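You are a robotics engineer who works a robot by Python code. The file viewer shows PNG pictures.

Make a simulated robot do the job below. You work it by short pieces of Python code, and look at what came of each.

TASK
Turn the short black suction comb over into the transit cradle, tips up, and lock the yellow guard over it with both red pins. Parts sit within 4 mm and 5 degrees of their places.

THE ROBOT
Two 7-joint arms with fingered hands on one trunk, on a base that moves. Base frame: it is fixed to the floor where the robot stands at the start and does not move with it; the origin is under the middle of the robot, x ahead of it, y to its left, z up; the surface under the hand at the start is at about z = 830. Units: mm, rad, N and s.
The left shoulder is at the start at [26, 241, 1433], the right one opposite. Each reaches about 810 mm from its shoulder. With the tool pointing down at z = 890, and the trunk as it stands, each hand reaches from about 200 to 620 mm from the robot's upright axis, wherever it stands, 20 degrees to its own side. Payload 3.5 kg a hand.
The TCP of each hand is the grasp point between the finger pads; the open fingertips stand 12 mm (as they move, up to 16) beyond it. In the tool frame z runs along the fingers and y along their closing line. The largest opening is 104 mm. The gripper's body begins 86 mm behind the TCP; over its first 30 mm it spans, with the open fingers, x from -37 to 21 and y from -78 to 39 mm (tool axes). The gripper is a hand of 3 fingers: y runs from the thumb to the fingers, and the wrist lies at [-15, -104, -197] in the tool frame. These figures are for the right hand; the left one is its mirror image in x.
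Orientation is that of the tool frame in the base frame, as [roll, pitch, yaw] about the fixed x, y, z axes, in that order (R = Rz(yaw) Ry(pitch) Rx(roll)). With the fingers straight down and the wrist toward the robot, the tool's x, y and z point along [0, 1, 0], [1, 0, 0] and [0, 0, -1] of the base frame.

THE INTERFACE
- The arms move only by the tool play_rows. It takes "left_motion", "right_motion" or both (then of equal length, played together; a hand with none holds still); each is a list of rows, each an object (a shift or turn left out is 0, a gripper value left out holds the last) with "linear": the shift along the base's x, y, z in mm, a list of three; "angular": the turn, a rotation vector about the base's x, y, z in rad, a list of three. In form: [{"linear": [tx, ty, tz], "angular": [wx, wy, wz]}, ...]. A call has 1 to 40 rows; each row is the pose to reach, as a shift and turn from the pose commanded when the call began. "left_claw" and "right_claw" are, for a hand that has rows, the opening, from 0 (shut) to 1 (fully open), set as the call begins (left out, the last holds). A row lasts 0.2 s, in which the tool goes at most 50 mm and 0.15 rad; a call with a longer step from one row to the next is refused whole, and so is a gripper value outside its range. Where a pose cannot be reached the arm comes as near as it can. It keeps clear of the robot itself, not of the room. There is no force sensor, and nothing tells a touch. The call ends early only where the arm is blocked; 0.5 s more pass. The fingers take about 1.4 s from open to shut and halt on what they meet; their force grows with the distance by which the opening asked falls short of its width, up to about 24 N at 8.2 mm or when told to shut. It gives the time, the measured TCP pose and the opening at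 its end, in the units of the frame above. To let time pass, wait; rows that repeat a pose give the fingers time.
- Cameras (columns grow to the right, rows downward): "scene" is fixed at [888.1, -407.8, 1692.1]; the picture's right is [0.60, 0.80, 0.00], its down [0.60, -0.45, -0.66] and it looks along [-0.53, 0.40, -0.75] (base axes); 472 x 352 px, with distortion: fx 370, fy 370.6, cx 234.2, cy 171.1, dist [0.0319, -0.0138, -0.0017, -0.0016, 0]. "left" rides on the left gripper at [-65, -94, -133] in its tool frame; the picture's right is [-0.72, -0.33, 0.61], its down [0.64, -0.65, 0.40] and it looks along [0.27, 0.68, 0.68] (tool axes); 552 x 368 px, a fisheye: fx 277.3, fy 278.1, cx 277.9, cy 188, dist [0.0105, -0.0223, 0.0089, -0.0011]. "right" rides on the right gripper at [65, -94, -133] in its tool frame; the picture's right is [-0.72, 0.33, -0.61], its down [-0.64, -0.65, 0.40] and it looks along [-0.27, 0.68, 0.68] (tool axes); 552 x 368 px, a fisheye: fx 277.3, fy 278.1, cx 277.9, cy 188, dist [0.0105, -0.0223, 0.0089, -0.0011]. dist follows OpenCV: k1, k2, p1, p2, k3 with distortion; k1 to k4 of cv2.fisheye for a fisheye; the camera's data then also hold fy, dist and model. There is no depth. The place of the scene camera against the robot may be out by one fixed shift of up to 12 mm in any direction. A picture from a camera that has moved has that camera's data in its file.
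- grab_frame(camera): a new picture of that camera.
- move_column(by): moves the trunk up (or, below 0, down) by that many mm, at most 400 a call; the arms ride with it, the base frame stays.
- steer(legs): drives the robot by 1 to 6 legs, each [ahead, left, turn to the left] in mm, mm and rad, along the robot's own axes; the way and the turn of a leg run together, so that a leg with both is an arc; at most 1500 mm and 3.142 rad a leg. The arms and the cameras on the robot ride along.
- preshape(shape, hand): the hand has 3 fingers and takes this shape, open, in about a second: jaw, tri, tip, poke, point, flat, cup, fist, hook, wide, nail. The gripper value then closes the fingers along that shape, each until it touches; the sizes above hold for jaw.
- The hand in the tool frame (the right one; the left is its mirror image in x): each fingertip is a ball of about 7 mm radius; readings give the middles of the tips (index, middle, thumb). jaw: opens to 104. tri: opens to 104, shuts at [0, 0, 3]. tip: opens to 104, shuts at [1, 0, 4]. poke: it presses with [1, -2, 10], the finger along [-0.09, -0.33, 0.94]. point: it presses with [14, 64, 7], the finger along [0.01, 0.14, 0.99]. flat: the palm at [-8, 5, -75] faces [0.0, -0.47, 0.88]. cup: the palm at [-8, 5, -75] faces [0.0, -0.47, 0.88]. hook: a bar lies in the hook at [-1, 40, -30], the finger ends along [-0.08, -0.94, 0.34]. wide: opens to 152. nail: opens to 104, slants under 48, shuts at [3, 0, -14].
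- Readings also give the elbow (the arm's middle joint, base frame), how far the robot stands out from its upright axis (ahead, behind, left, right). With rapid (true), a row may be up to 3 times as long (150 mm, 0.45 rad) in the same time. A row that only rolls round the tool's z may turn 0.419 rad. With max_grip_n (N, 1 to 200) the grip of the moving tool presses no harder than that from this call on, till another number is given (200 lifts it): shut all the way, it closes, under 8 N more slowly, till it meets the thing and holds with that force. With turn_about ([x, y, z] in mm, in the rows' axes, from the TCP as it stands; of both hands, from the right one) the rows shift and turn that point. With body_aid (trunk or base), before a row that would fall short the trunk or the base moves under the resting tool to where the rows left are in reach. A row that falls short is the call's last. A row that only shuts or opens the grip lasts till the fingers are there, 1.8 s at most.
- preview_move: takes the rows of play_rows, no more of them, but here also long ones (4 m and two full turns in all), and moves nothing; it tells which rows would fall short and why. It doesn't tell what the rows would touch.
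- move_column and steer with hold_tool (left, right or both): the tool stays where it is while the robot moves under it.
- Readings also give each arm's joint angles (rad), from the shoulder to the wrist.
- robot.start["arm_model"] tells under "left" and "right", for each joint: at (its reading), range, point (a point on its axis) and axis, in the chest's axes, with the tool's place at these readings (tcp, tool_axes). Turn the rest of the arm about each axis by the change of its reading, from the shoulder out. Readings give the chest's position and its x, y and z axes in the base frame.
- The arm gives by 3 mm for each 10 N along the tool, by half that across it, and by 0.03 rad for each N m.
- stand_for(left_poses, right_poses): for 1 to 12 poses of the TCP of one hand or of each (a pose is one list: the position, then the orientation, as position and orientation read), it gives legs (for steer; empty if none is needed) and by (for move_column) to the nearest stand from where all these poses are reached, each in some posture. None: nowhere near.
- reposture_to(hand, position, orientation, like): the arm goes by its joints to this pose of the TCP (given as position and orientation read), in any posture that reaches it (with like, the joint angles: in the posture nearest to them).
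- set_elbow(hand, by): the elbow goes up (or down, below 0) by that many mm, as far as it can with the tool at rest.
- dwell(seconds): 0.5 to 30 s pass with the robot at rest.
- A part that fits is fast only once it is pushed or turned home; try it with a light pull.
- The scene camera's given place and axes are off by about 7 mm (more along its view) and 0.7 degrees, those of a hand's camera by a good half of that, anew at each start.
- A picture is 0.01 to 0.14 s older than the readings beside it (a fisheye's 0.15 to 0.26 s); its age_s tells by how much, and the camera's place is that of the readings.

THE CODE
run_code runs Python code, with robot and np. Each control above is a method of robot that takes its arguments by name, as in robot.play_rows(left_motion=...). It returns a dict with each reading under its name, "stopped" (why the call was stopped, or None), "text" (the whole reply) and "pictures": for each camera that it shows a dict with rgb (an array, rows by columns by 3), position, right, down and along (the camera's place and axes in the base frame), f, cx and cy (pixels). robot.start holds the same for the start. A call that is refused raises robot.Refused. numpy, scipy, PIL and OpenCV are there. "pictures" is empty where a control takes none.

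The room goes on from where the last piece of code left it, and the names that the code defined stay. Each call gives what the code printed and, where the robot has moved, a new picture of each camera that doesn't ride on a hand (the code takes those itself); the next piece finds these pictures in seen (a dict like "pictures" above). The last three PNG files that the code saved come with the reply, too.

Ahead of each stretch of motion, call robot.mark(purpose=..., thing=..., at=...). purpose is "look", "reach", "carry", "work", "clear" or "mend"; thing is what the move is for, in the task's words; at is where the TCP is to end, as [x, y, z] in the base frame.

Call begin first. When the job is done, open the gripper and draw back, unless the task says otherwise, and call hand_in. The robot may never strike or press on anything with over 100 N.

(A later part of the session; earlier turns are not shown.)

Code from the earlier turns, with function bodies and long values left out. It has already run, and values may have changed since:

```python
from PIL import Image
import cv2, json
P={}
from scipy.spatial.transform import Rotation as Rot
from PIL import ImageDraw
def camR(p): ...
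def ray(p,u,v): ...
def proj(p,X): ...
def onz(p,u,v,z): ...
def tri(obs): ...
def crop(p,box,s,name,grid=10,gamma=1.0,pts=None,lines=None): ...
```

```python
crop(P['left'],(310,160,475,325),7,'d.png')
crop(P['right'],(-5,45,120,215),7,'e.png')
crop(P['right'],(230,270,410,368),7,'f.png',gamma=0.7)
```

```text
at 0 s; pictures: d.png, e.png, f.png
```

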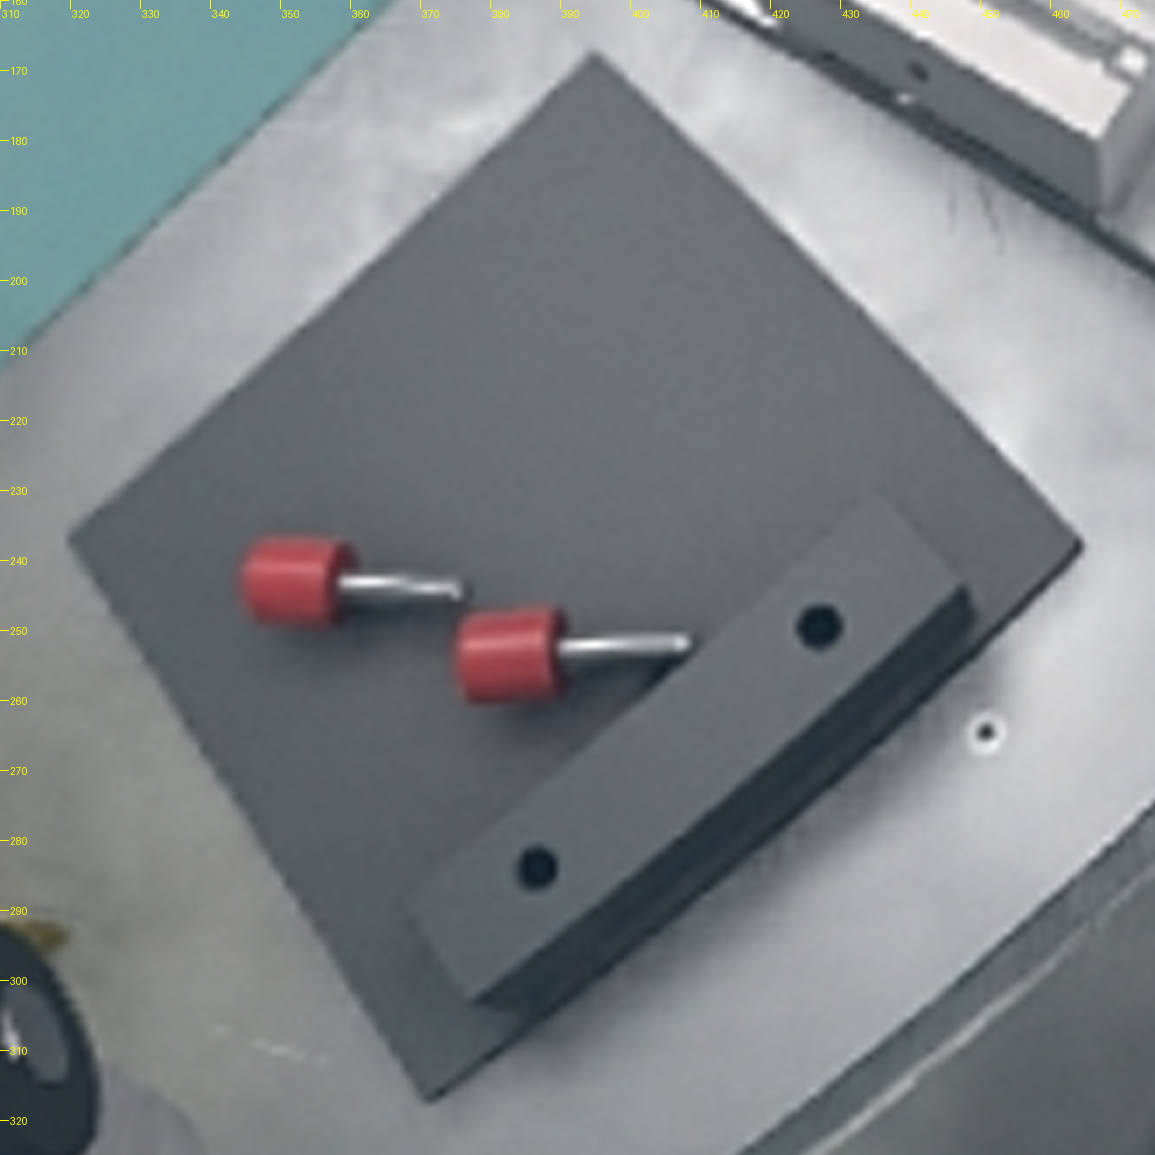

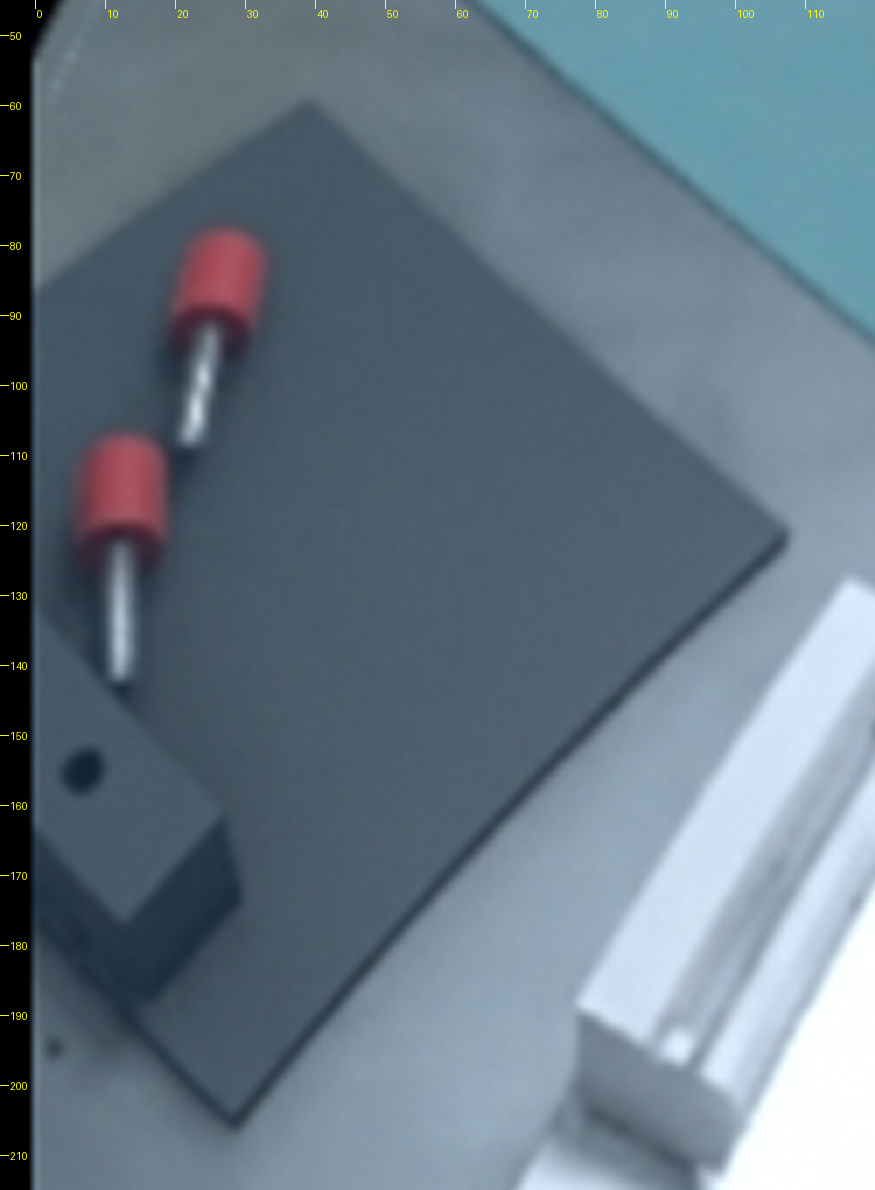

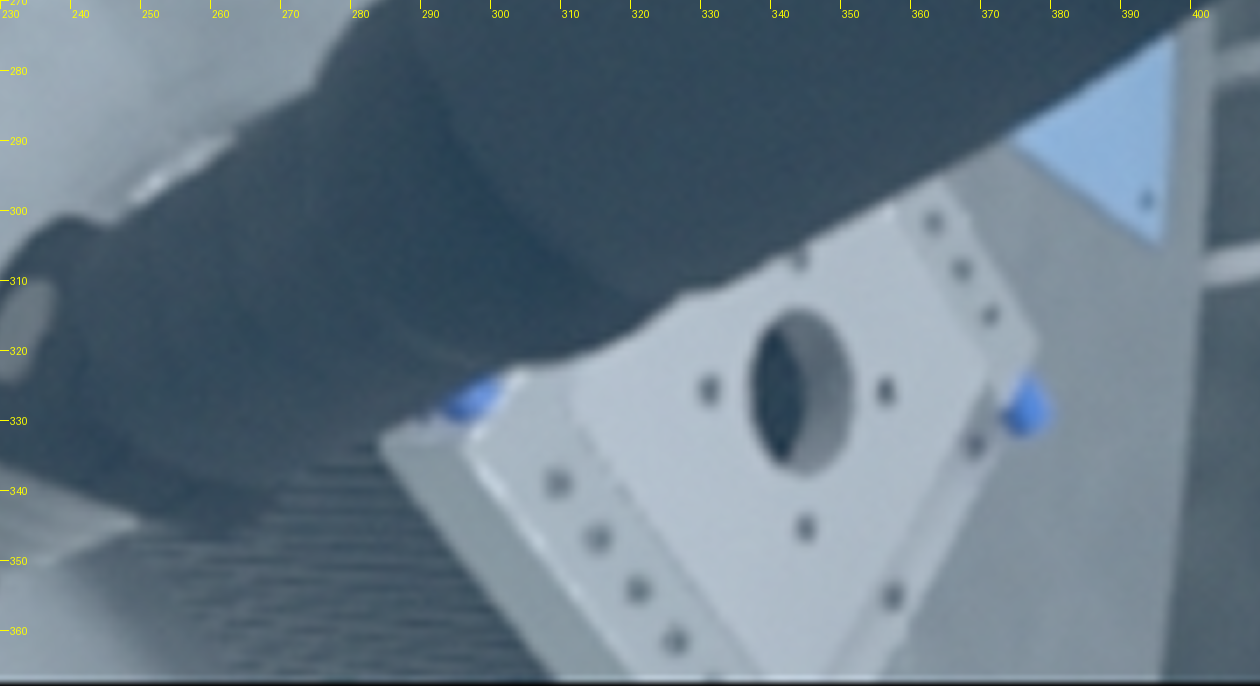

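```python
S,L,Rr=P['scene'],P['left'],P['right']
def cb(x0,y0,s): return lambda X,Y:(x0+X/s,y0+Y/s)
sa,sb,sc=cb(80,215,10),cb(185,190,10),cb(245,100,7)
la,ld,lc=cb(395,55,8),cb(310,160,7),cb(490,-5,10)
rb,re_,rf=cb(55,115,7),cb(-5,45,7),cb(230,270,7)
F={
'matA':dict(s=sc(72,645),l=ld(1083,543),r=re_(235,1122)),
'matB':dict(s=sc(405,936),l=ld(594,52),r=re_(790,531)),
'matC':dict(s=sc(735,668),l=ld(68,540),r=re_(308,100)),
'H1':dict(s=sc(212,538),l=ld(820,626),r=re_(83,771)),
'H2':dict(s=sc(345,445),l=ld(537,868)),
'screw1':dict(s=sc(122,574),l=ld(986,732),r=re_(55,1048)),
'screw2':dict(s=sa(1048,202),r=(161,318.3)),
'dot':dict(s=(259.7,318),l=la(366,146),r=rb(1255,415)),
'c1':dict(s=sa(551,317),r=rf(709,389)),
'c2':dict(s=sa(384,504),r=rf(886,391)),
'c3':dict(s=sa(562,467),r=rf(800,258)),
'c4':dict(s=sa(378,353),r=rf(806,528)),
'cb1':dict(s=sa(606,154),r=rf(558,483)),
'cb2':dict(s=sa(545,166),r=rf(598,538)),
'cb3':dict(s=sa(486,180),r=rf(638,590)),
'cb4':dict(s=sa(426,192),r=rf(677,641)),
'cd1':dict(s=sa(316,691),r=rf(990,315)),
'cd2':dict(s=sa(382,676),r=rf(962,269)),
'cd3':dict(s=sa(449,660),r=rf(934,222)),
'ce1':dict(s=sa(196,683),r=rf(974,444)),
'ce2':dict(s=sa(195,495),r=rf(893,596)),
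# cradle
'Lo_n':dict(s=sb(678,112),l=la(577,997),r=rb(157,513)),
'Lo_f':dict(s=sb(1018,322),l=la(153,765),r=rb(428,88)),
'Ro_n':dict(s=sb(173,637),l=la(963,270),r=rb(1118,993)),
'Ro_f':dict(s=sb(524,905),l=la(560,122),r=rb(1240,545)),
'Ls_n':dict(s=sb(638,161),l=la(612,908),r=rb(258,553)),
'Ls_f':dict(s=sb(957,368),l=la(210,694),r=rb(503,146)),
'Rs_n':dict(s=sb(236,582),l=la(924,329),r=rb(1026,942)),
'Rs_f':dict(s=sb(565,832),l=la(539,181),r=rb(1157,514)),
'pl_nR':dict(s=sb(88,660),l=la(1075,449),r=rb(997,1168)),
'pl_nL':dict(s=sb(590,143),l=la(697,1175),r=rb(78,737)),
'pl_fL':dict(s=sb(1098,472),l=la(86,805)),
'wn_oR':dict(s=sb(194,510),l=la(1013,472),r=rb(890,1063)),
'wn_oL':dict(s=sb(524,175),l=la(770,953),r=rb(256,757)),
'wf_oL':dict(s=sb(1018,505),l=la(160,630),r=rb(610,125)),
'wf_oR':dict(s=sb(703,886),l=la(424,231),r=rb(1103,410)),
'ldn_L':dict(s=sb(537,340),l=la(718,835),r=rb(437,737)),
'ldn_R':dict(s=sb(352,530),l=la(866,563),r=rb(772,900)),
'ldf_L':dict(s=sb(861,555),l=la(332,628),r=rb(640,322)),
'ldf_R':dict(s=sb(674,770),l=la(482,395),r=rb(928,481)),
'holeRi':dict(l=la(711,353),r=rb(987,716)),
'holeLi':dict(s=sb(757,346),r=rb(436,413)),
'pin1tip':dict(s=sc(292,581),l=ld(688,643),r=re_(120,680)),
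'pin2tip':dict(s=sc(434,609),l=ld(460,590),r=re_(190,443)),
'pin1c':dict(s=sc(398,576),l=ld(511,655),r=re_(122,502)),
'pin2c':dict(s=sc(545,615),l=ld(298,581),r=re_(219,290)),
}
CM={'s':S,'l':L,'r':Rr}
for k,o in F.items():
    X,e=tri([(CM[c],*uv) for c,uv in o.items()]); print(k,X,np.round(e,1))
```

```text
matA [379.8   46.8  835.63] [2.  4.4 5.9]
matB [569.89  59.22 838.18] [1.6 3.7 5.3]
matC [557.18 260.45 837.25] [1.7 3.2 4.8]
H1 [394.97 107.53 876.17] [1.9 4.1 5.7]
H2 [393.27 185.27 872.84] [0.9 1.7]
screw1 [360.77  90.38 832.27] [1.9 3.9 5.3]
screw2 [ 376.87 -192.63  817.47] [0.2 0.3]
dot [ 672.19 -174.21  833.56] [1.5 3.7 4.9]
c1 [ 440.08 -336.22  994.72] [0.5 0.9]
c2 [ 459.22 -383.02  995.59] [0.6 0.8]
c3 [ 473.4  -350.4   995.25] [0.5 0.9]
c4 [ 425.8  -369.32  995.2 ] [0.8 1.2]
cb1 [ 410.66 -308.3   994.92] [0.6 1.1]
cb2 [ 405.42 -320.32  994.95] [0.6 1.1]
cb3 [ 400.59 -332.33  994.9 ] [0.7 1.3]
cb4 [ 395.43 -344.21  995.18] [0.8 1.5]
cd1 [ 488.24 -411.05  995.95] [0.7 0.9]
cd2 [ 493.45 -399.18  995.85] [0.5 0.7]
cd3 [ 498.6  -387.12  996.  ] [0.4 0.6]
ce1 [ 466.24 -429.12  984.93] [0.5 0.7]
ce2 [ 426.56 -412.97  984.44] [0.7 1. ]
Lo_n [432.47  -6.87 890.52] [2.1 4.9 6.7]
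Lo_f [538.18  20.77 889.55] [1.9 4.5 5.7]
Ro_n [ 483.12 -204.36  888.86] [1.7 4.2 5. ]
Ro_f [ 589.64 -177.46  889.38] [1.5 3.9 4.8]
Ls_n [440.02 -25.63 891.15] [1.8 4.4 6.4]
Ls_f [540.19  -0.38 890.26] [1.7 4.1 5.9]
Rs_n [ 480.13 -183.34  889.  ] [1.6 4.2 5.4]
Rs_f [ 581.15 -158.35  889.3 ] [1.5 4.  5.2]
pl_nR [ 452.99 -213.3   843.54] [1.6 4.  4.8]
pl_nL [401.68 -12.22 846.6 ] [1.9 4.3 5.8]
pl_fL [571.47  24.38 848.14] [1.2 1.6]
wn_oR [ 448.49 -176.01  873.41] [1.7 4.3 5.4]
wn_oL [415.83 -46.97 875.72] [2.  4.7 6.2]
wf_oL [573.22  -7.87 874.35] [1.7 4.1 5.4]
wf_oR [ 605.51 -136.15  874.45] [1.6 4.  5.2]
ldn_L [449.76 -67.51 853.59] [1.7 4.1 5.3]
ldn_R [ 467.96 -141.7   855.71] [1.9 4.6 5.7]
ldf_L [552.87 -41.52 855.97] [1.7 4.2 5.4]
ldf_R [ 571.29 -115.85  855.56] [1.6 4.1 5.7]
holeRi [ 505.34 -143.49  903.19] [1.4 1.8]
holeLi [494.8  -20.74 859.48] [1.4 2.6]
pin1tip [418.91 134.35 851.  ] [1.7 3.8 5.1]
pin2tip [465.97 172.56 851.18] [1.8 3.6 5.3]
pin1c [444.16 171.19 851.85] [1.7 3.8 5. ]
pin2c [496.01 206.79 851.1 ] [1.7 3.6 5. ]
at 0 s; pictures: none, as the robot has not moved
```

```python
st=robot.start
def Rof(o): return Rot.from_euler('xyz',o).as_matrix()
def tips(r,h): return np.array(r[h+'_position'])+np.array(r[h+'_fingertips'])@Rof(r[h+'_orientation']).T
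def multi(items,name):
    ims=[]
    for it in items:
        p,box,s=it[:3]; kw=it[3] if len(it)>3 else {}
        crop(p,box,s,'_t.png',**kw); ims.append(Image.open('_t.png').copy())
    import os; os.remove('_t.png')
    W=sum(i.width for i in ims);H=max(i.height for i in ims)
    o=Image.new('RGB',(W,H));x=0
    for i in ims:o.paste(i,(x,0));x+=i.width
    o.save(name)
tl,tr=tips(st,'left'),tips(st,'right')
print(proj(S,tl),proj(S,tr),proj(L,tl),proj(Rr,tr))
multi([(S,(270,45,340,105),12,dict(pts=tl)),(S,(180,155,230,205),12,dict(pts=tr))],'a.png')
multi([(L,(225,140,290,205),10,dict(pts=tl)),(L,(295,295,355,360),10,dict(pts=tl))],'b.png')
multi([(Rr,(265,150,330,215),10,dict(pts=tr)),(Rr,(195,300,260,365),10,dict(pts=tr))],'c.png')
```

```text
[[313.1   91.47]
 [318.06  89.31]
 [281.23  67.18]] [[208.3  185.53]
 [201.99 189.77]
 [176.82 154.08]] [[263.42 178.98]
 [249.59 193.31]
 [320.99 330.18]] [[289.76 180.54]
 [304.16 193.96]
 [231.39 329.27]]
at 0 s; pictures: a.png, b.png, c.png
```

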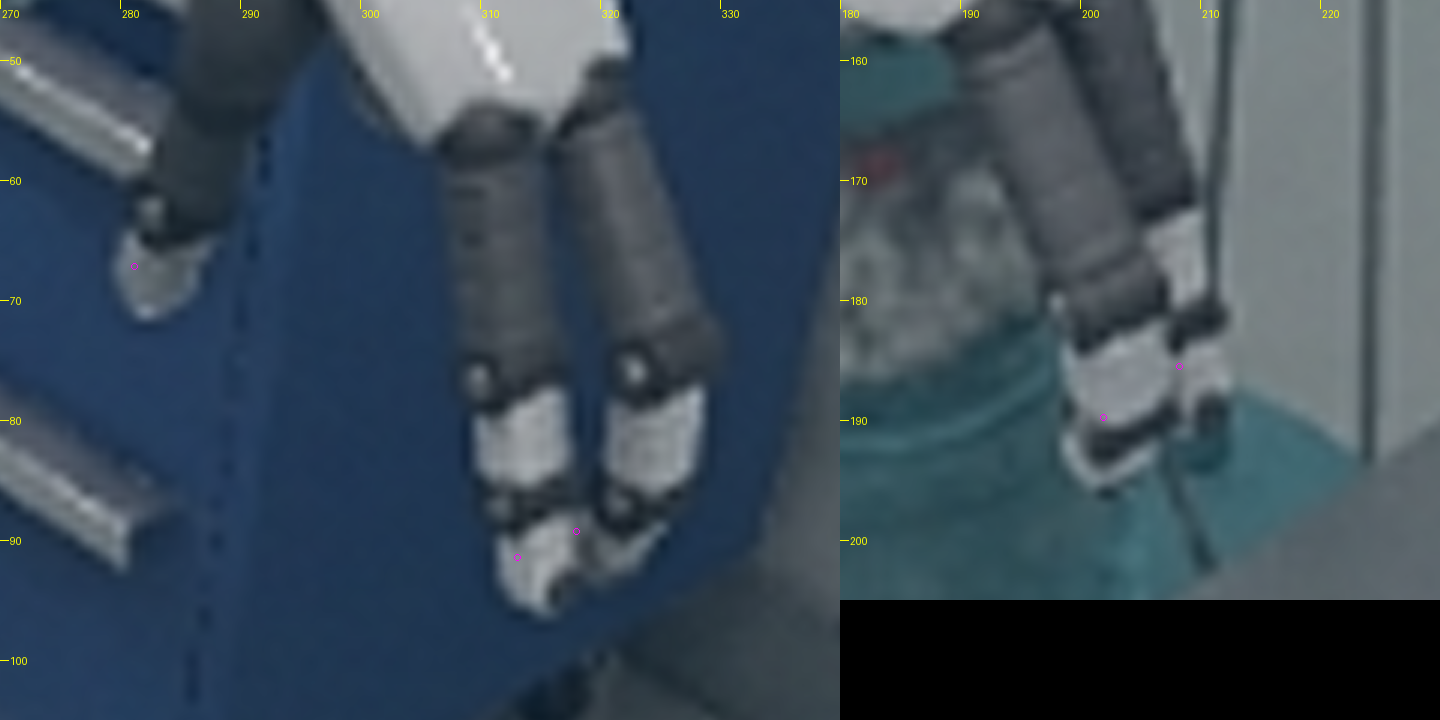

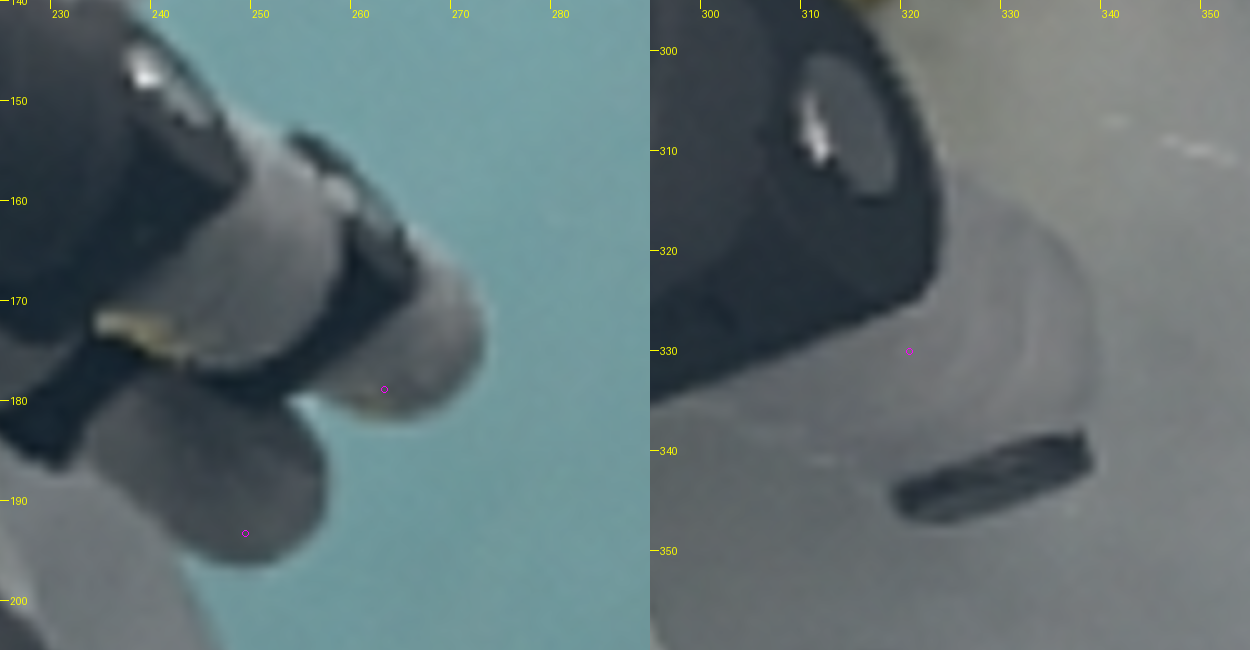

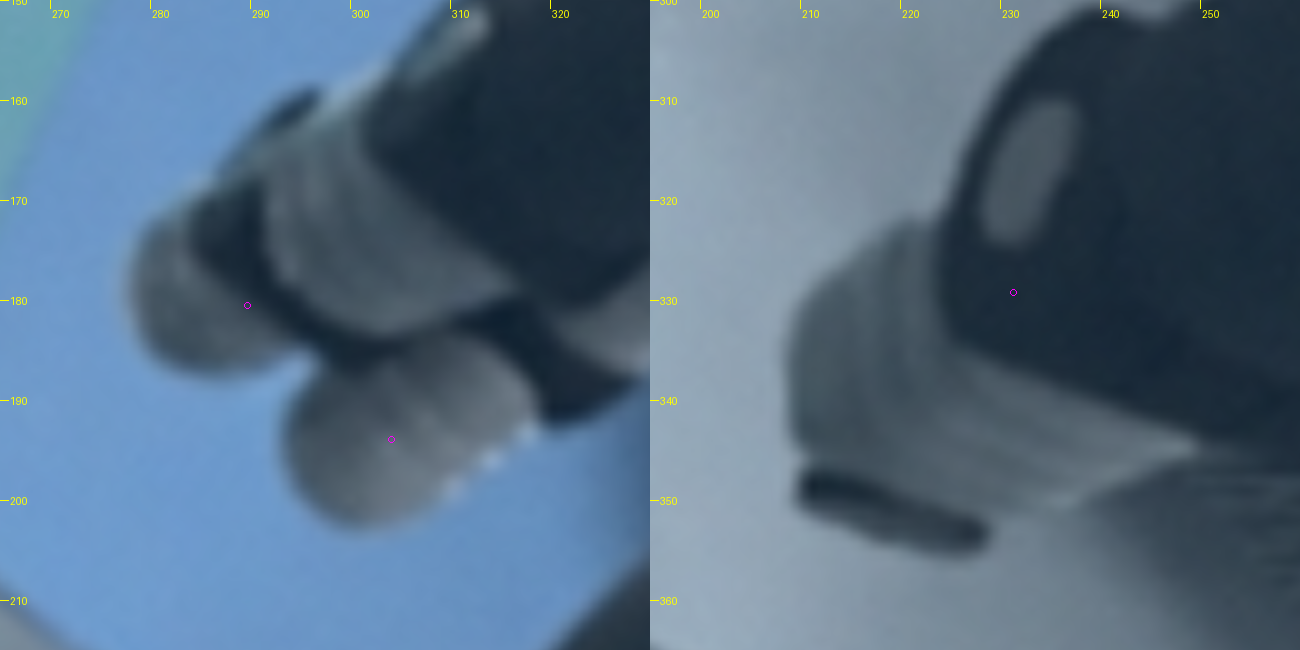

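```python
from scipy.optimize import least_squares
IM={'s':dict(P['scene'],cam='scene'),'l':dict(P['left'],cam='left'),'r':dict(P['right'],cam='right')}
CAL={'scene':np.zeros(6),'left':np.zeros(6),'right':np.zeros(6)}
def corr(p,c=None,e=None):
    if c is None: c=CAL[p['cam']]
    if e is not None: c=c+e
    R0=camR(p); R=R0@Rot.from_rotvec(c[3:]/1000).as_matrix()
    q=dict(p); q['position']=p['position']+R0@c[:3]; q['right'],q['down'],q['along']=R.T
    return q
KNOWN=[('l',tl[0],(264.5,173.3),1.0),('l',tl[1],(249,188),1.0),('r',tr[0],(286.7,179.1),1.0),('r',tr[1],(301.9,194.4),1.0),
       ('s',tl[0],(315,92.7),1.0),('s',tl[1],(320.3,90),1.0),('s',tl[2],(282.5,68),1.0),('s',tr[1],(202.2,192.5),1.0)]
del F['holeRi']
LEVEL=[['matA','matB','matC'],['H1','H2'],['c1','c2','c3','c4'],['cb1','cb2','cb3','cb4','cd1','cd2','cd3'],['Lo_n','Lo_f','Ro_n','Ro_f'],['Ls_n','Ls_f','Rs_n','Rs_f'],['screw1','screw2'],['wn_oR','wn_oL','wf_oL','wf_oR'],['pl_nR','pl_nL','pl_fL']]
PTS={};EPS={}
def BA(verbose=True,extra=None):
    names=[k for k in F]; cams=['scene','left','right']; ims=[k for k in IM if IM[k]['cam']!='scene']
    X0=[PTS[k] if k in PTS else tri([(corr(IM[c]),*uv) for c,uv in F[k].items()])[0] for k in names]
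    x0=np.r_[np.concatenate([CAL[c] for c in cams]),np.zeros(6*len(ims)),np.ravel(X0)]
    n0=18+6*len(ims); idx={k:i for i,k in enumerate(names)}
    byim={c:[(idx[k],F[k][c]) for k in names if c in F[k]] for c in IM}
    def res(x,show=False):
        cal={c:x[6*i:6*i+6] for i,c in enumerate(cams)}; eps={c:x[18+6*i:24+6*i] for i,c in enumerate(ims)}
        X=x[n0:].reshape(-1,3); out=[]
        Q={c:corr(IM[c],cal[IM[c]['cam']],eps.get(c)) for c in IM}
        for c,ob in byim.items():
            if not ob: continue
            e=proj(Q[c],X[[i for i,_ in ob]])-np.array([u for _,u in ob]); out.append(e.ravel()/0.4)
            if show:
                n=np.linalg.norm(e,axis=1); print(c,'rms',np.sqrt(np.mean(n**2)).round(2),[(names[ob[j][0]],round(n[j],1)) for j in np.where(n>0.9)[0]])
        for c,Xk,uv,sg in KNOWN:
            e=proj(corr(IM[c],cal[IM[c]['cam']]),Xk)[0]-uv; out.append(e/sg)
            if show: print(' known',c,e,end=';')
        for g in LEVEL:
            z=X[[idx[k] for k in g],2]; out.append((z-z.mean())/0.7)
        out.append(cal['scene']/[8,8,10,8,8,8]); out.append(cal['left']/[3,3,3,5,5,5]); out.append(cal['right']/[3,3,3,5,5,5])
        for c in ims: out.append(eps[c]/[0.4,0.4,0.4,1.2,1.2,1.2])
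        if extra: out.append(extra({k:X[i] for k,i in idx.items()}))
        return np.concatenate(out)
    s=least_squares(res,x0,loss='soft_l1',f_scale=2.0)
    x=s.x
    for i,c in enumerate(cams): CAL[c]=x[6*i:6*i+6]
    for i,c in enumerate(ims): EPS[c]=x[18+6*i:24+6*i]
    for k,i in idx.items(): PTS[k]=x[n0+3*i:n0+3*i+3]
    if verbose:
        res(x,True); print(); print(CAL)
    return s
s=BA()
for k in F: print(k,PTS[k])
C=np.linalg.inv(s.jac.T@s.jac); print(np.sqrt(np.diag(C))[:18],np.sqrt(np.diag(C))[30:60])
```

```text
s rms 0.24 []
l rms 0.23 []
r rms 0.17 []
 known l [-0.62 -0.12]; known l [0.58 0.07]; known r [-0.02  0.5 ]; known r [-0.31 -0.91]; known s [-0.19  0.27]; known s [-0.47  0.75]; known s [0.05 0.17]; known s [0.11 0.31];
{'scene': array([-0.05, -8.51,  9.07, -3.61, -1.86, -0.9 ]), 'left': array([-0.52,  2.78,  6.72, -6.25, -0.76, -0.63]), 'right': array([ 1.54, -0.12,  6.86, -3.11,  5.  , -1.3 ])}
matA [379.86  46.36 838.34]
matB [567.98  59.28 839.04]
matC [555.01 258.04 838.69]
H1 [395.13 106.91 876.81]
H2 [389.97 186.62 876.82]
screw1 [361.29  89.81 833.17]
screw2 [ 379.56 -193.49  833.26]
dot [ 668.32 -171.19  835.66]
c1 [ 439.04 -331.92 1002.51]
c2 [ 457.71 -378.   1002.67]
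c3 [ 471.31 -346.02 1002.59]
c4 [ 425.23 -364.51 1002.67]
cb1 [ 410.6  -304.65 1003.04]
cb2 [ 405.58 -316.34 1002.99]
cb3 [ 400.84 -328.12 1002.95]
cb4 [ 395.81 -339.88 1003.05]
cd1 [ 485.9  -405.63 1002.85]
cd2 [ 490.98 -393.93 1002.79]
cd3 [ 495.98 -382.09 1002.87]
ce1 [ 464.72 -423.43  992.04]
ce2 [ 426.11 -407.46  991.92]
Lo_n [432.16  -6.3  891.85]
Lo_f [536.05  20.82 891.41]
Ro_n [ 481.93 -201.27  891.58]
Ro_f [ 586.64 -174.49  891.6 ]
Ls_n [439.89 -24.82 892.06]
Ls_f [538.29   0.2  891.77]
Rs_n [ 478.95 -180.48  891.73]
Rs_f [ 578.26 -155.52  891.68]
pl_nR [ 452.43 -209.95  847.51]
pl_nL [401.85 -11.89 847.92]
pl_fL [566.01  29.72 848.16]
wn_oR [ 447.88 -173.39  876.38]
wn_oL [415.88 -46.24 876.8 ]
wf_oL [570.64  -7.33 876.34]
wf_oR [ 602.39 -133.69  876.54]
ldn_L [449.37 -66.72 855.18]
ldn_R [ 467.   -139.55  858.47]
ldf_L [550.66 -40.7  857.87]
ldf_R [ 568.79 -113.61  857.98]
holeLi [493.65 -26.73 872.63]
pin1tip [418.86 133.47 851.48]
pin2tip [465.21 171.31 852.34]
pin1c [443.65 169.73 852.73]
pin2c [494.7  204.93 852.39]
[3.09 3.12 3.54 3.52 3.35 2.9  0.93 0.9  1.58 3.54 3.28 2.39 0.83 0.86 1.25 3.35 3.13 2.61] [1.22 0.89 2.26 1.63 1.04 2.25 1.72 1.69 2.29 1.22 0.95 2.13 1.35 1.21 2.23 1.27 1.01 2.38 1.37 1.3  2.43 2.04 1.32 2.38 1.45 1.66 1.56 1.57 1.86 1.57]
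at 0 s; pictures: none, as the robot has not moved
```

```python
S=corr(IM['s']);L=corr(IM['l']);Rr=corr(IM['r'])
cc=np.mean([PTS[k] for k in ['c1','c2','c3','c4']],0)
u=PTS['cb1']-PTS['cb4']+PTS['cd3']-PTS['cd1']; u[2]=0; u/=np.linalg.norm(u); v=np.array([u[1],-u[0],0])
print(cc,u,v,np.degrees(np.arctan2(v[1],v[0])))
def cf(X): d=np.array(X)-cc; return np.array([d@v,d@u,X[2]])
for k in ['c1','c2','c3','c4','cb1','cb4','cd1','cd3','ce1','ce2']: print(k,cf(PTS[k]))
for n,(X,Y),z in [('barF_L',(222,760),1003),('barF_R',(745,645),1003),('barN_R',(685,105),1003),('barN_L',(222,195),1003),('rail FL',(163,785),992),('rail FR',(822,650),992),('rail NR',(770,175),992),('plate NL',(268,268),1003),('plate FR',(690,555),1003),('fin bot L',(322,998),833),('fin bot R',(885,858),833),('blue FL',(187,735),999),('blue FR',(777,603),999),('blue NR',(722,143),999),('blue NL',(187,253),999)]:
    print(n,cf(onz(S,*sa(X,Y),z)))
kc=np.mean([PTS[k] for k in ['Lo_n','Lo_f','Ro_n','Ro_f']],0)
ky=PTS['Lo_n']+PTS['Lo_f']-PTS['Ro_n']-PTS['Ro_f']; ky[2]=0; ky/=np.linalg.norm(ky); kx=np.array([ky[1],-ky[0],0])
print(kc,np.degrees(np.arctan2(kx[1],kx[0])))
def kf(X): d=np.array(X)-kc; return np.array([d@kx,d@ky,X[2]])
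for k in F:
    if k[:2] in('Lo','Ro','Ls','Rs','pl','wn','wf','ld','ho'): print(k,kf(PTS[k]))
```

```text
[ 448.32 -355.12 1002.61] [0.39 0.92 0.  ] [ 0.92 -0.39  0.  ] -22.942471584269487
c1 [ -17.59   17.74 1002.51]
c2 [  17.57  -17.42 1002.67]
c3 [  17.62   17.33 1002.59]
c4 [ -17.61  -17.65 1002.67]
cb1 [ -54.41   31.77 1003.04]
cb4 [ -54.3    -6.44 1003.05]
cd1 [  54.29  -31.87 1002.85]
cd3 [  54.4    -6.26 1002.87]
ce1 [ 41.73 -56.52 992.04]
ce2 [ -0.05 -56.86 991.92]
barF_L [  64.46  -49.18 1003.  ]
barF_R [  65.37   49.89 1003.  ]
barN_R [ -62.96   49.51 1003.  ]
barN_L [ -63.9   -48.19 1003.  ]
rail FL [ 61.24 -63.02 992.  ]
rail FR [ 64.57  63.41 992.  ]
rail NR [-47.96  64.67 992.  ]
plate NL [ -43.32  -39.01 1003.  ]
plate FR [  43.68   41.14 1003.  ]
fin bot L [ 41.54 -70.72 833.  ]
fin bot R [ 40.39  57.84 833.  ]
blue FL [ 55.65 -56.69 999.  ]
blue FR [ 56.03  56.47 999.  ]
blue NR [-53.97  56.   999.  ]
blue NL [-53.84 -56.5  999.  ]
[509.2  -90.31 891.61] 14.420891398794026
Lo_n [-53.69 100.55 891.85]
Lo_f [ 53.69 100.94 891.41]
Ro_n [ -54.04 -100.67  891.58]
Ro_f [  54.04 -100.81  891.6 ]
Ls_n [-50.82  80.69 892.06]
Ls_f [ 50.72  80.41 891.77]
Rs_n [-51.75 -79.8  891.73]
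Rs_f [ 50.65 -80.35 891.68]
pl_nR [ -84.78 -101.74  847.51]
pl_nL [-84.44 102.69 847.92]
pl_fL [ 84.91 102.1  848.16]
wn_oR [-80.08 -65.19 876.38]
wn_oL [-79.41  65.92 876.8 ]
wf_oL [ 80.17  65.06 876.34]
wf_oR [ 79.45 -65.22 876.54]
ldn_L [-52.07  37.75 855.18]
ldn_R [-53.14 -37.18 858.47]
ldf_L [ 52.51  37.72 857.87]
ldf_R [ 51.91 -37.41 857.98]
holeLi [  0.77  65.44 872.63]
at 0 s; pictures: none, as the robot has not moved
```

```python
def rect(p,O,a,b,ar,br,s,gamma=1.0,grid=20):
    # image of plane O + x a + y b ; y up
    xs=np.arange(ar[0],ar[1],1/s); ys=np.arange(br[1],br[0],-1/s)
    X,Y=np.meshgrid(xs,ys); W=np.array(O)+X[...,None]*np.array(a)+Y[...,None]*np.array(b)
    q=proj(p,W.reshape(-1,3)).reshape(*X.shape,2).astype(np.float32)
    im=cv2.remap(p['rgb'],q[...,0],q[...,1],cv2.INTER_CUBIC)
    im=Image.fromarray((255*(im/255.)**gamma).astype(np.uint8)); d=ImageDraw.Draw(im)
    for x in range(int(np.ceil(ar[0]/grid))*grid,int(ar[1]),grid):
        d.line([((x-ar[0])*s,0),((x-ar[0])*s,8)],fill=(255,255,0)); d.text(((x-ar[0])*s+2,8),str(x),fill=(255,255,0))
    for y in range(int(np.ceil(br[0]/grid))*grid,int(br[1]),grid):
        d.line([(0,(br[1]-y)*s),(8,(br[1]-y)*s)],fill=(255,255,0)); d.text((10,(br[1]-y)*s-5),str(y),fill=(255,255,0))
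    return im
def hcat(ims,name):
    W=sum(i.width for i in ims);H=max(i.height for i in ims)
    o=Image.new('RGB',(W,H));x=0
    for i in ims:o.paste(i,(x,0));x+=i.width
    o.save(name)
Z=np.array([0,0,1.]); c0=cc*[1,1,0]
hcat([rect(L,c0+61*u,v,Z,(-90,90),(810,1020),4,0.7),rect(S,c0+61*u,v,Z,(-90,90),(810,1020),4,0.7)],'a.png')
hcat([rect(S,c0+60*v,u,Z,(-90,90),(810,1020),4,0.7),rect(Rr,c0-60*v,u,Z,(-90,90),(810,1020),4,0.7)],'b.png')
hcat([rect(S,c0+1003*Z,v,u,(-90,90),(-90,90),4),rect(Rr,c0+1003*Z,v,u,(-90,90),(-90,90),4)],'c.png')
```

```text
at 0 s; pictures: a.png, b.png, c.png
```

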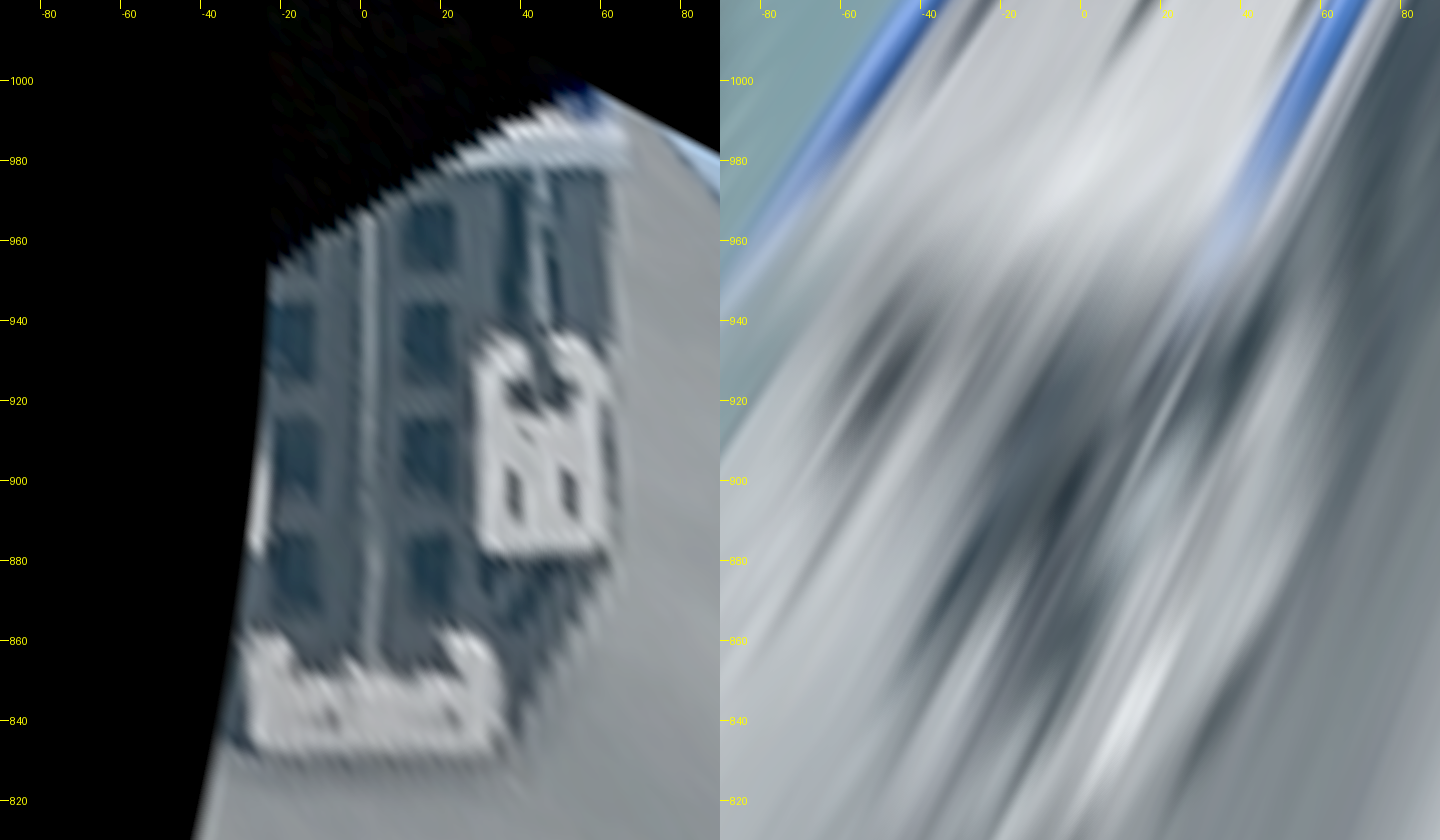

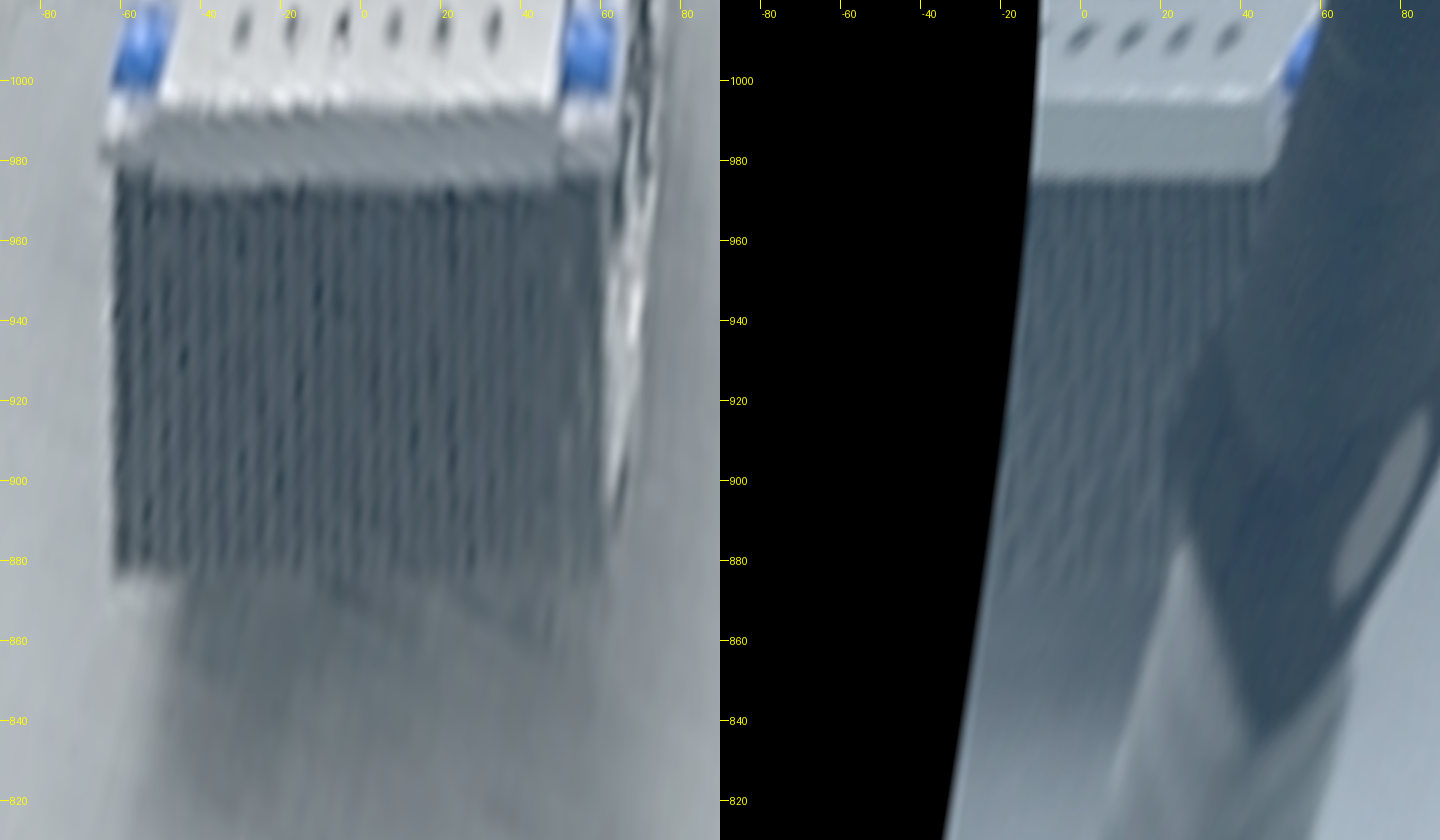

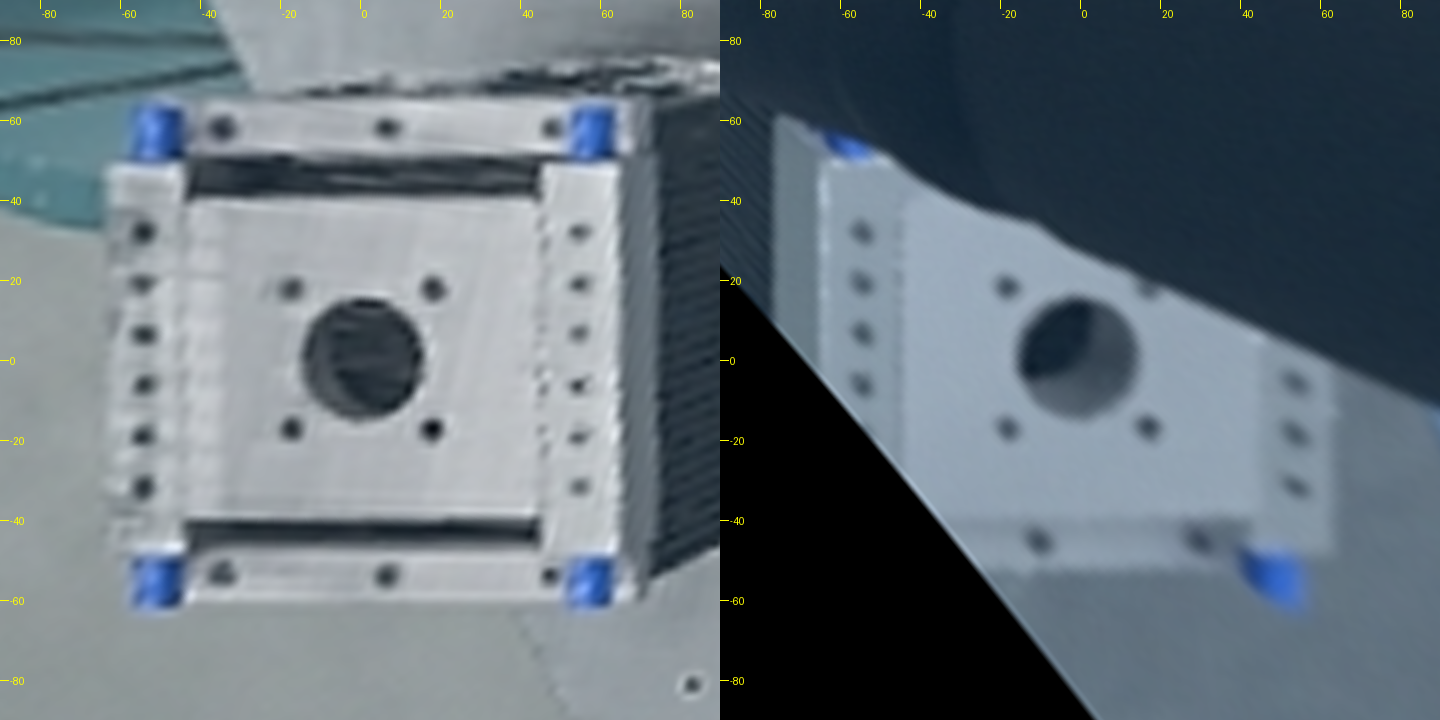

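```python
AM=robot.start['arm_model']
def rv(a,t):
    a=np.asarray(a,float);a=a/np.linalg.norm(a);K=np.array([[0,-a[2],a[1]],[a[2],0,-a[0]],[-a[1],a[0],0]])
    return np.eye(3)+np.sin(t)*K+(1-np.cos(t))*K@K
def fk(h,q):
    m=AM[h];R=np.eye(3);t=np.zeros(3);pts=[];axs=[]
    for i in range(7):
        p=np.array(m['point'][i]);a=np.array(m['axis'][i])
        pts.append(R@p+t);axs.append(R@a)
        Ri=rv(a,q[i]-m['at'][i]); t=t+R@(p-Ri@p); R=R@Ri
    return R@np.array(m['tcp'])+t,R@np.array(m['tool_axes']).T,np.array(pts),np.array(axs)
LIM=np.array(AM['left']['range'])
def ik(h,p,R,q0,it=60,pref=None):
    q=np.array(q0,float)
    for _ in range(it):
        pp,RR,pts,axs=fk(h,q)
        e=np.r_[(p-pp)/300,Rot.from_matrix(R@RR.T).as_rotvec()]
        J=np.vstack([np.cross(axs,pp-pts).T/300,axs.T])
        Ji=J.T@np.linalg.inv(J@J.T+1e-4*np.eye(6))
        mid=LIM.mean(1);half=(LIM[:,1]-LIM[:,0])/2; s_=(q-mid)/half
        g=-0.3*s_**7
        dq=Ji@e+(np.eye(7)-Ji@J)@g
        n=np.abs(dq).max(); 
        if n>0.3: dq*=0.3/n
        q=np.clip(q+dq,LIM[:,0],LIM[:,1])
        if n<1e-3:break
    pp,RR,pts,axs=fk(h,q)
    return q,np.linalg.norm(p-pp),np.linalg.norm(Rot.from_matrix(R@RR.T).as_rotvec()),pts
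def frame(y,z):
    y=np.array(y,float);z=np.array(z,float);z=z/np.linalg.norm(z);y=y-z*(y@z);y/=np.linalg.norm(y);return np.array([np.cross(y,z),y,z]).T
def eul(R): return Rot.from_matrix(R).as_euler('xyz').tolist()
X_,Y_=np.eye(3)[0],np.eye(3)[1]
for dist in (380,450):
  for dz in (-200,-300,-400):
    print('dist',dist,'rel z',dz)
    for h,sg in (('right',1),):
        q=st[h+'_joint angles']
        for a in np.radians([0,30,60,90,120,150,180]):
            R=rv(Y_,a)@frame(X_,sg*Y_); p=np.array([dist,-sg*45,dz])
            q,ep,er,pts=ik(h,p,R,q)
            print('  ',h,round(np.degrees(a)),q,round(ep,1),round(er,2),pts[3])
def pose(p,R): return [float(x) for x in p]+eul(R)
g=c0+925*Z
lp=[pose(g+45*u+(40*Z if 0<a<3 else 0),rv(u,a)@frame(v,-u)) for a in np.radians([0,45,90,135,180])]
rp=[pose(g-45*u+(40*Z if 0<a<3 else 0),rv(u,a)@frame(v,u)) for a in np.radians([0,45,90,135,180])]
print(robot.stand_for(left_poses=lp,right_poses=rp))
```

```text
dist 380 rel z -200
   right 0 [-0.07  0.41 -0.28  2.12  1.39 -0.56  0.66] 0.0 0.0 [  27.78 -354.65 -280.55]
   right 30 [ 0.02  0.39 -0.23  2.23  1.04 -0.97  1.47] 0.0 0.0 [  52.84 -348.79 -281.05]
   right 60 [ 0.24  0.49 -0.32  2.19  1.16 -1.26  2.04] 0.0 0.0 [ 111.18 -375.48 -255.47]
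   right 90 [ 0.57  0.69 -0.62  2.02  1.56 -1.26  2.44] 0.0 0.0 [ 171.33 -420.3  -191.22]
   right 120 [ 1.06  0.82 -1.22  1.77  2.17 -1.15  2.52] 0.0 0.0 [ 222.61 -441.5  -101.71]
   right 150 [ 1.08  0.7  -1.27  1.51  2.47 -1.38  2.71] 0.0 0.0 [ 243.17 -413.73 -109.47]
   right 180 [ 1.04  0.6  -1.3   1.28  2.74 -1.56  2.98] 0.0 0.0 [ 251.93 -387.33 -128.24]
dist 380 rel z -300
   right 0 [-0.14  0.28 -0.24  1.8   1.77 -0.63  0.04] 0.0 0.0 [   6.51 -315.95 -293.13]
   right 30 [-0.05  0.48 -0.39  1.97  1.23 -0.64  1.15] 0.0 0.0 [  33.62 -370.56 -273.3 ]
   right 60 [ 0.09  0.47 -0.38  1.98  1.16 -1.06  1.74] 0.0 0.0 [  70.65 -368.63 -269.84]
   right 90 [ 0.34  0.57 -0.55  1.85  1.42 -1.25  2.16] 0.0 0.0 [ 131.21 -389.99 -238.92]
   right 120 [ 0.71  0.67 -0.98  1.59  1.93 -1.25  2.38] 0.0 0.0 [ 195.52 -409.13 -180.43]
   right 150 [ 0.85  0.57 -1.15  1.27  2.28 -1.47  2.55] 0.0 0.0 [ 228.94 -380.88 -168.62]
   right 180 [ 0.85  0.42 -1.17  0.92  2.52 -1.73  2.81] 0.0 0.0 [ 243.43 -338.15 -179.83]
dist 380 rel z -400
   right 0 [ 0.48  0.65 -1.45  1.36  0.78  0.66  1.52] 0.0 0.0 [ 142.09 -400.34 -226.59]
   right 30 [ 0.59  0.76 -1.51  1.6   0.99  0.25  1.8 ] 0.0 0.0 [ 152.75 -428.66 -196.9 ]
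   right 60 [ 1.1   0.73 -2.08  1.67  1.2   0.18  2.35] 0.0 0.0 [ 229.03 -423.12 -121.45]
   right 90 [ 1.55  0.38 -2.57  1.6   1.09  0.53  3.  ] 81.0 0.38 [ 305.13 -338.01  -31.47]
   right 120 [ 1.65  0.25 -2.57  1.58  1.03  0.83  3.  ] 189.7 1.1 [ 316.96 -300.57   -1.18]
   right 150 [ 1.58  0.21 -2.57  1.45  0.98  1.12  3.  ] 214.8 1.68 [ 318.52 -288.24  -20.08]
   right 180 [ 1.41  0.19 -2.57  1.21  0.95  1.37  3.  ] 184.7 2.2 [ 311.24 -281.53  -72.73]
dist 450 rel z -200
   right 0 [ 0.14  0.32 -0.26  1.87  1.45 -0.65  0.58] 0.0 0.0 [  87.57 -327.27 -282.31]
   right 30 [ 0.24  0.37 -0.28  1.97  1.13 -0.96  1.41] 0.0 0.0 [ 114.15 -341.89 -269.54]
   right 60 [ 0.46  0.48 -0.41  1.91  1.24 -1.21  1.94] 0.0 0.0 [ 163.96 -368.67 -233.76]
   right 90 [ 0.78  0.62 -0.74  1.7   1.65 -1.26  2.29] 0.0 0.0 [ 215.39 -400.14 -167.73]
   right 120 [ 1.07  0.62 -1.11  1.4   2.13 -1.35  2.43] 0.0 0.0 [ 254.96 -395.1  -112.65]
   right 150 [ 1.12  0.47 -1.15  1.05  2.39 -1.63  2.65] 0.0 0.0 [ 277.3  -354.09 -112.64]
   right 180 [ 1.1   0.3  -1.13  0.69  2.58 -1.88  2.96] 0.0 0.0 [ 288.84 -305.66 -123.6 ]
dist 450 rel z -300
   right 0 [ 0.08  0.2  -0.22  1.56  1.76 -0.71  0.04] 0.0 0.0 [  71.69 -295.39 -293.45]
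   right 30 [ 0.17  0.41 -0.41  1.72  1.34 -0.7   1.07] 0.0 0.0 [  94.26 -350.66 -272.3 ]
   right 60 [ 0.32  0.44 -0.45  1.71  1.26 -1.05  1.67] 0.0 0.0 [ 132.37 -356.77 -256.22]
   right 90 [ 0.58  0.51 -0.66  1.53  1.53 -1.24  2.04] 0.0 0.0 [ 187.36 -371.17 -216.13]
   right 120 [ 0.85  0.5  -0.98  1.2   1.95 -1.39  2.24] 0.0 0.0 [ 239.08 -363.57 -169.28]
   right 150 [ 0.98  0.3  -1.07  0.71  2.19 -1.73  2.4 ] 0.0 0.0 [ 273.07 -306.52 -152.95]
   right 180 [ 1.06  0.05 -0.96  0.11  2.23 -2.01  2.62] 7.3 0.1 [ 292.15 -232.91 -132.93]
dist 450 rel z -400
   right 0 [ 0.15  0.04 -0.06  1.08  1.89 -0.94 -0.43] 0.0 0.0 [  93.55 -249.91 -293.77]
   right 30 [ 0.14  0.24 -0.32  1.34  1.56 -0.73  0.53] 0.0 0.0 [  88.35 -302.08 -288.67]
   right 60 [ 0.27  0.34 -0.46  1.39  1.35 -0.93  1.31] 0.0 0.0 [ 122.44 -328.44 -271.24]
   right 90 [ 0.49  0.37 -0.62  1.21  1.48 -1.19  1.73] 0.0 0.0 [ 175.8  -333.75 -242.55]
   right 120 [ 0.76  0.3  -0.87  0.79  1.8  -1.44  1.93] 0.0 0.0 [ 236.34 -307.52 -201.25]
   right 150 [ 0.95  0.08 -0.93  0.19  1.94 -1.81  2.05] 27.9 0.01 [ 275.42 -240.95 -162.96]
   right 180 [ 0.92  0.09 -0.89  0.19  2.1  -2.01  2.53] 65.6 0.06 [ 270.99 -245.68 -169.63]
code10:45: UserWarning: Gimbal lock detected. Setting third angle to zero since it is not possible to uniquely determine all angles.
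  lp=[pose(g+45*u+(40*Z if 0<a<3 else 0),rv(u,a)@frame(v,-u)) for a in np.radians([0,45,90,135,180])]
code10:46: UserWarning: Gimbal lock detected. Setting third angle to zero since it is not possible to uniquely determine all angles.
  rp=[pose(g-45*u+(40*Z if 0<a<3 else 0),rv(u,a)@frame(v,u)) for a in np.radians([0,45,90,135,180])]
{'stopped': None, 'text': 'legs: [[75.0, -75.0, 0.0], [0.0, 0.0, -0.262]]\nby: -400.0', 'legs': [[75.0, -75.0, 0.0], [0.0, 0.0, -0.262]], 'by': -400.0, 'pictures': {}}
at 0 s; pictures: scene
```

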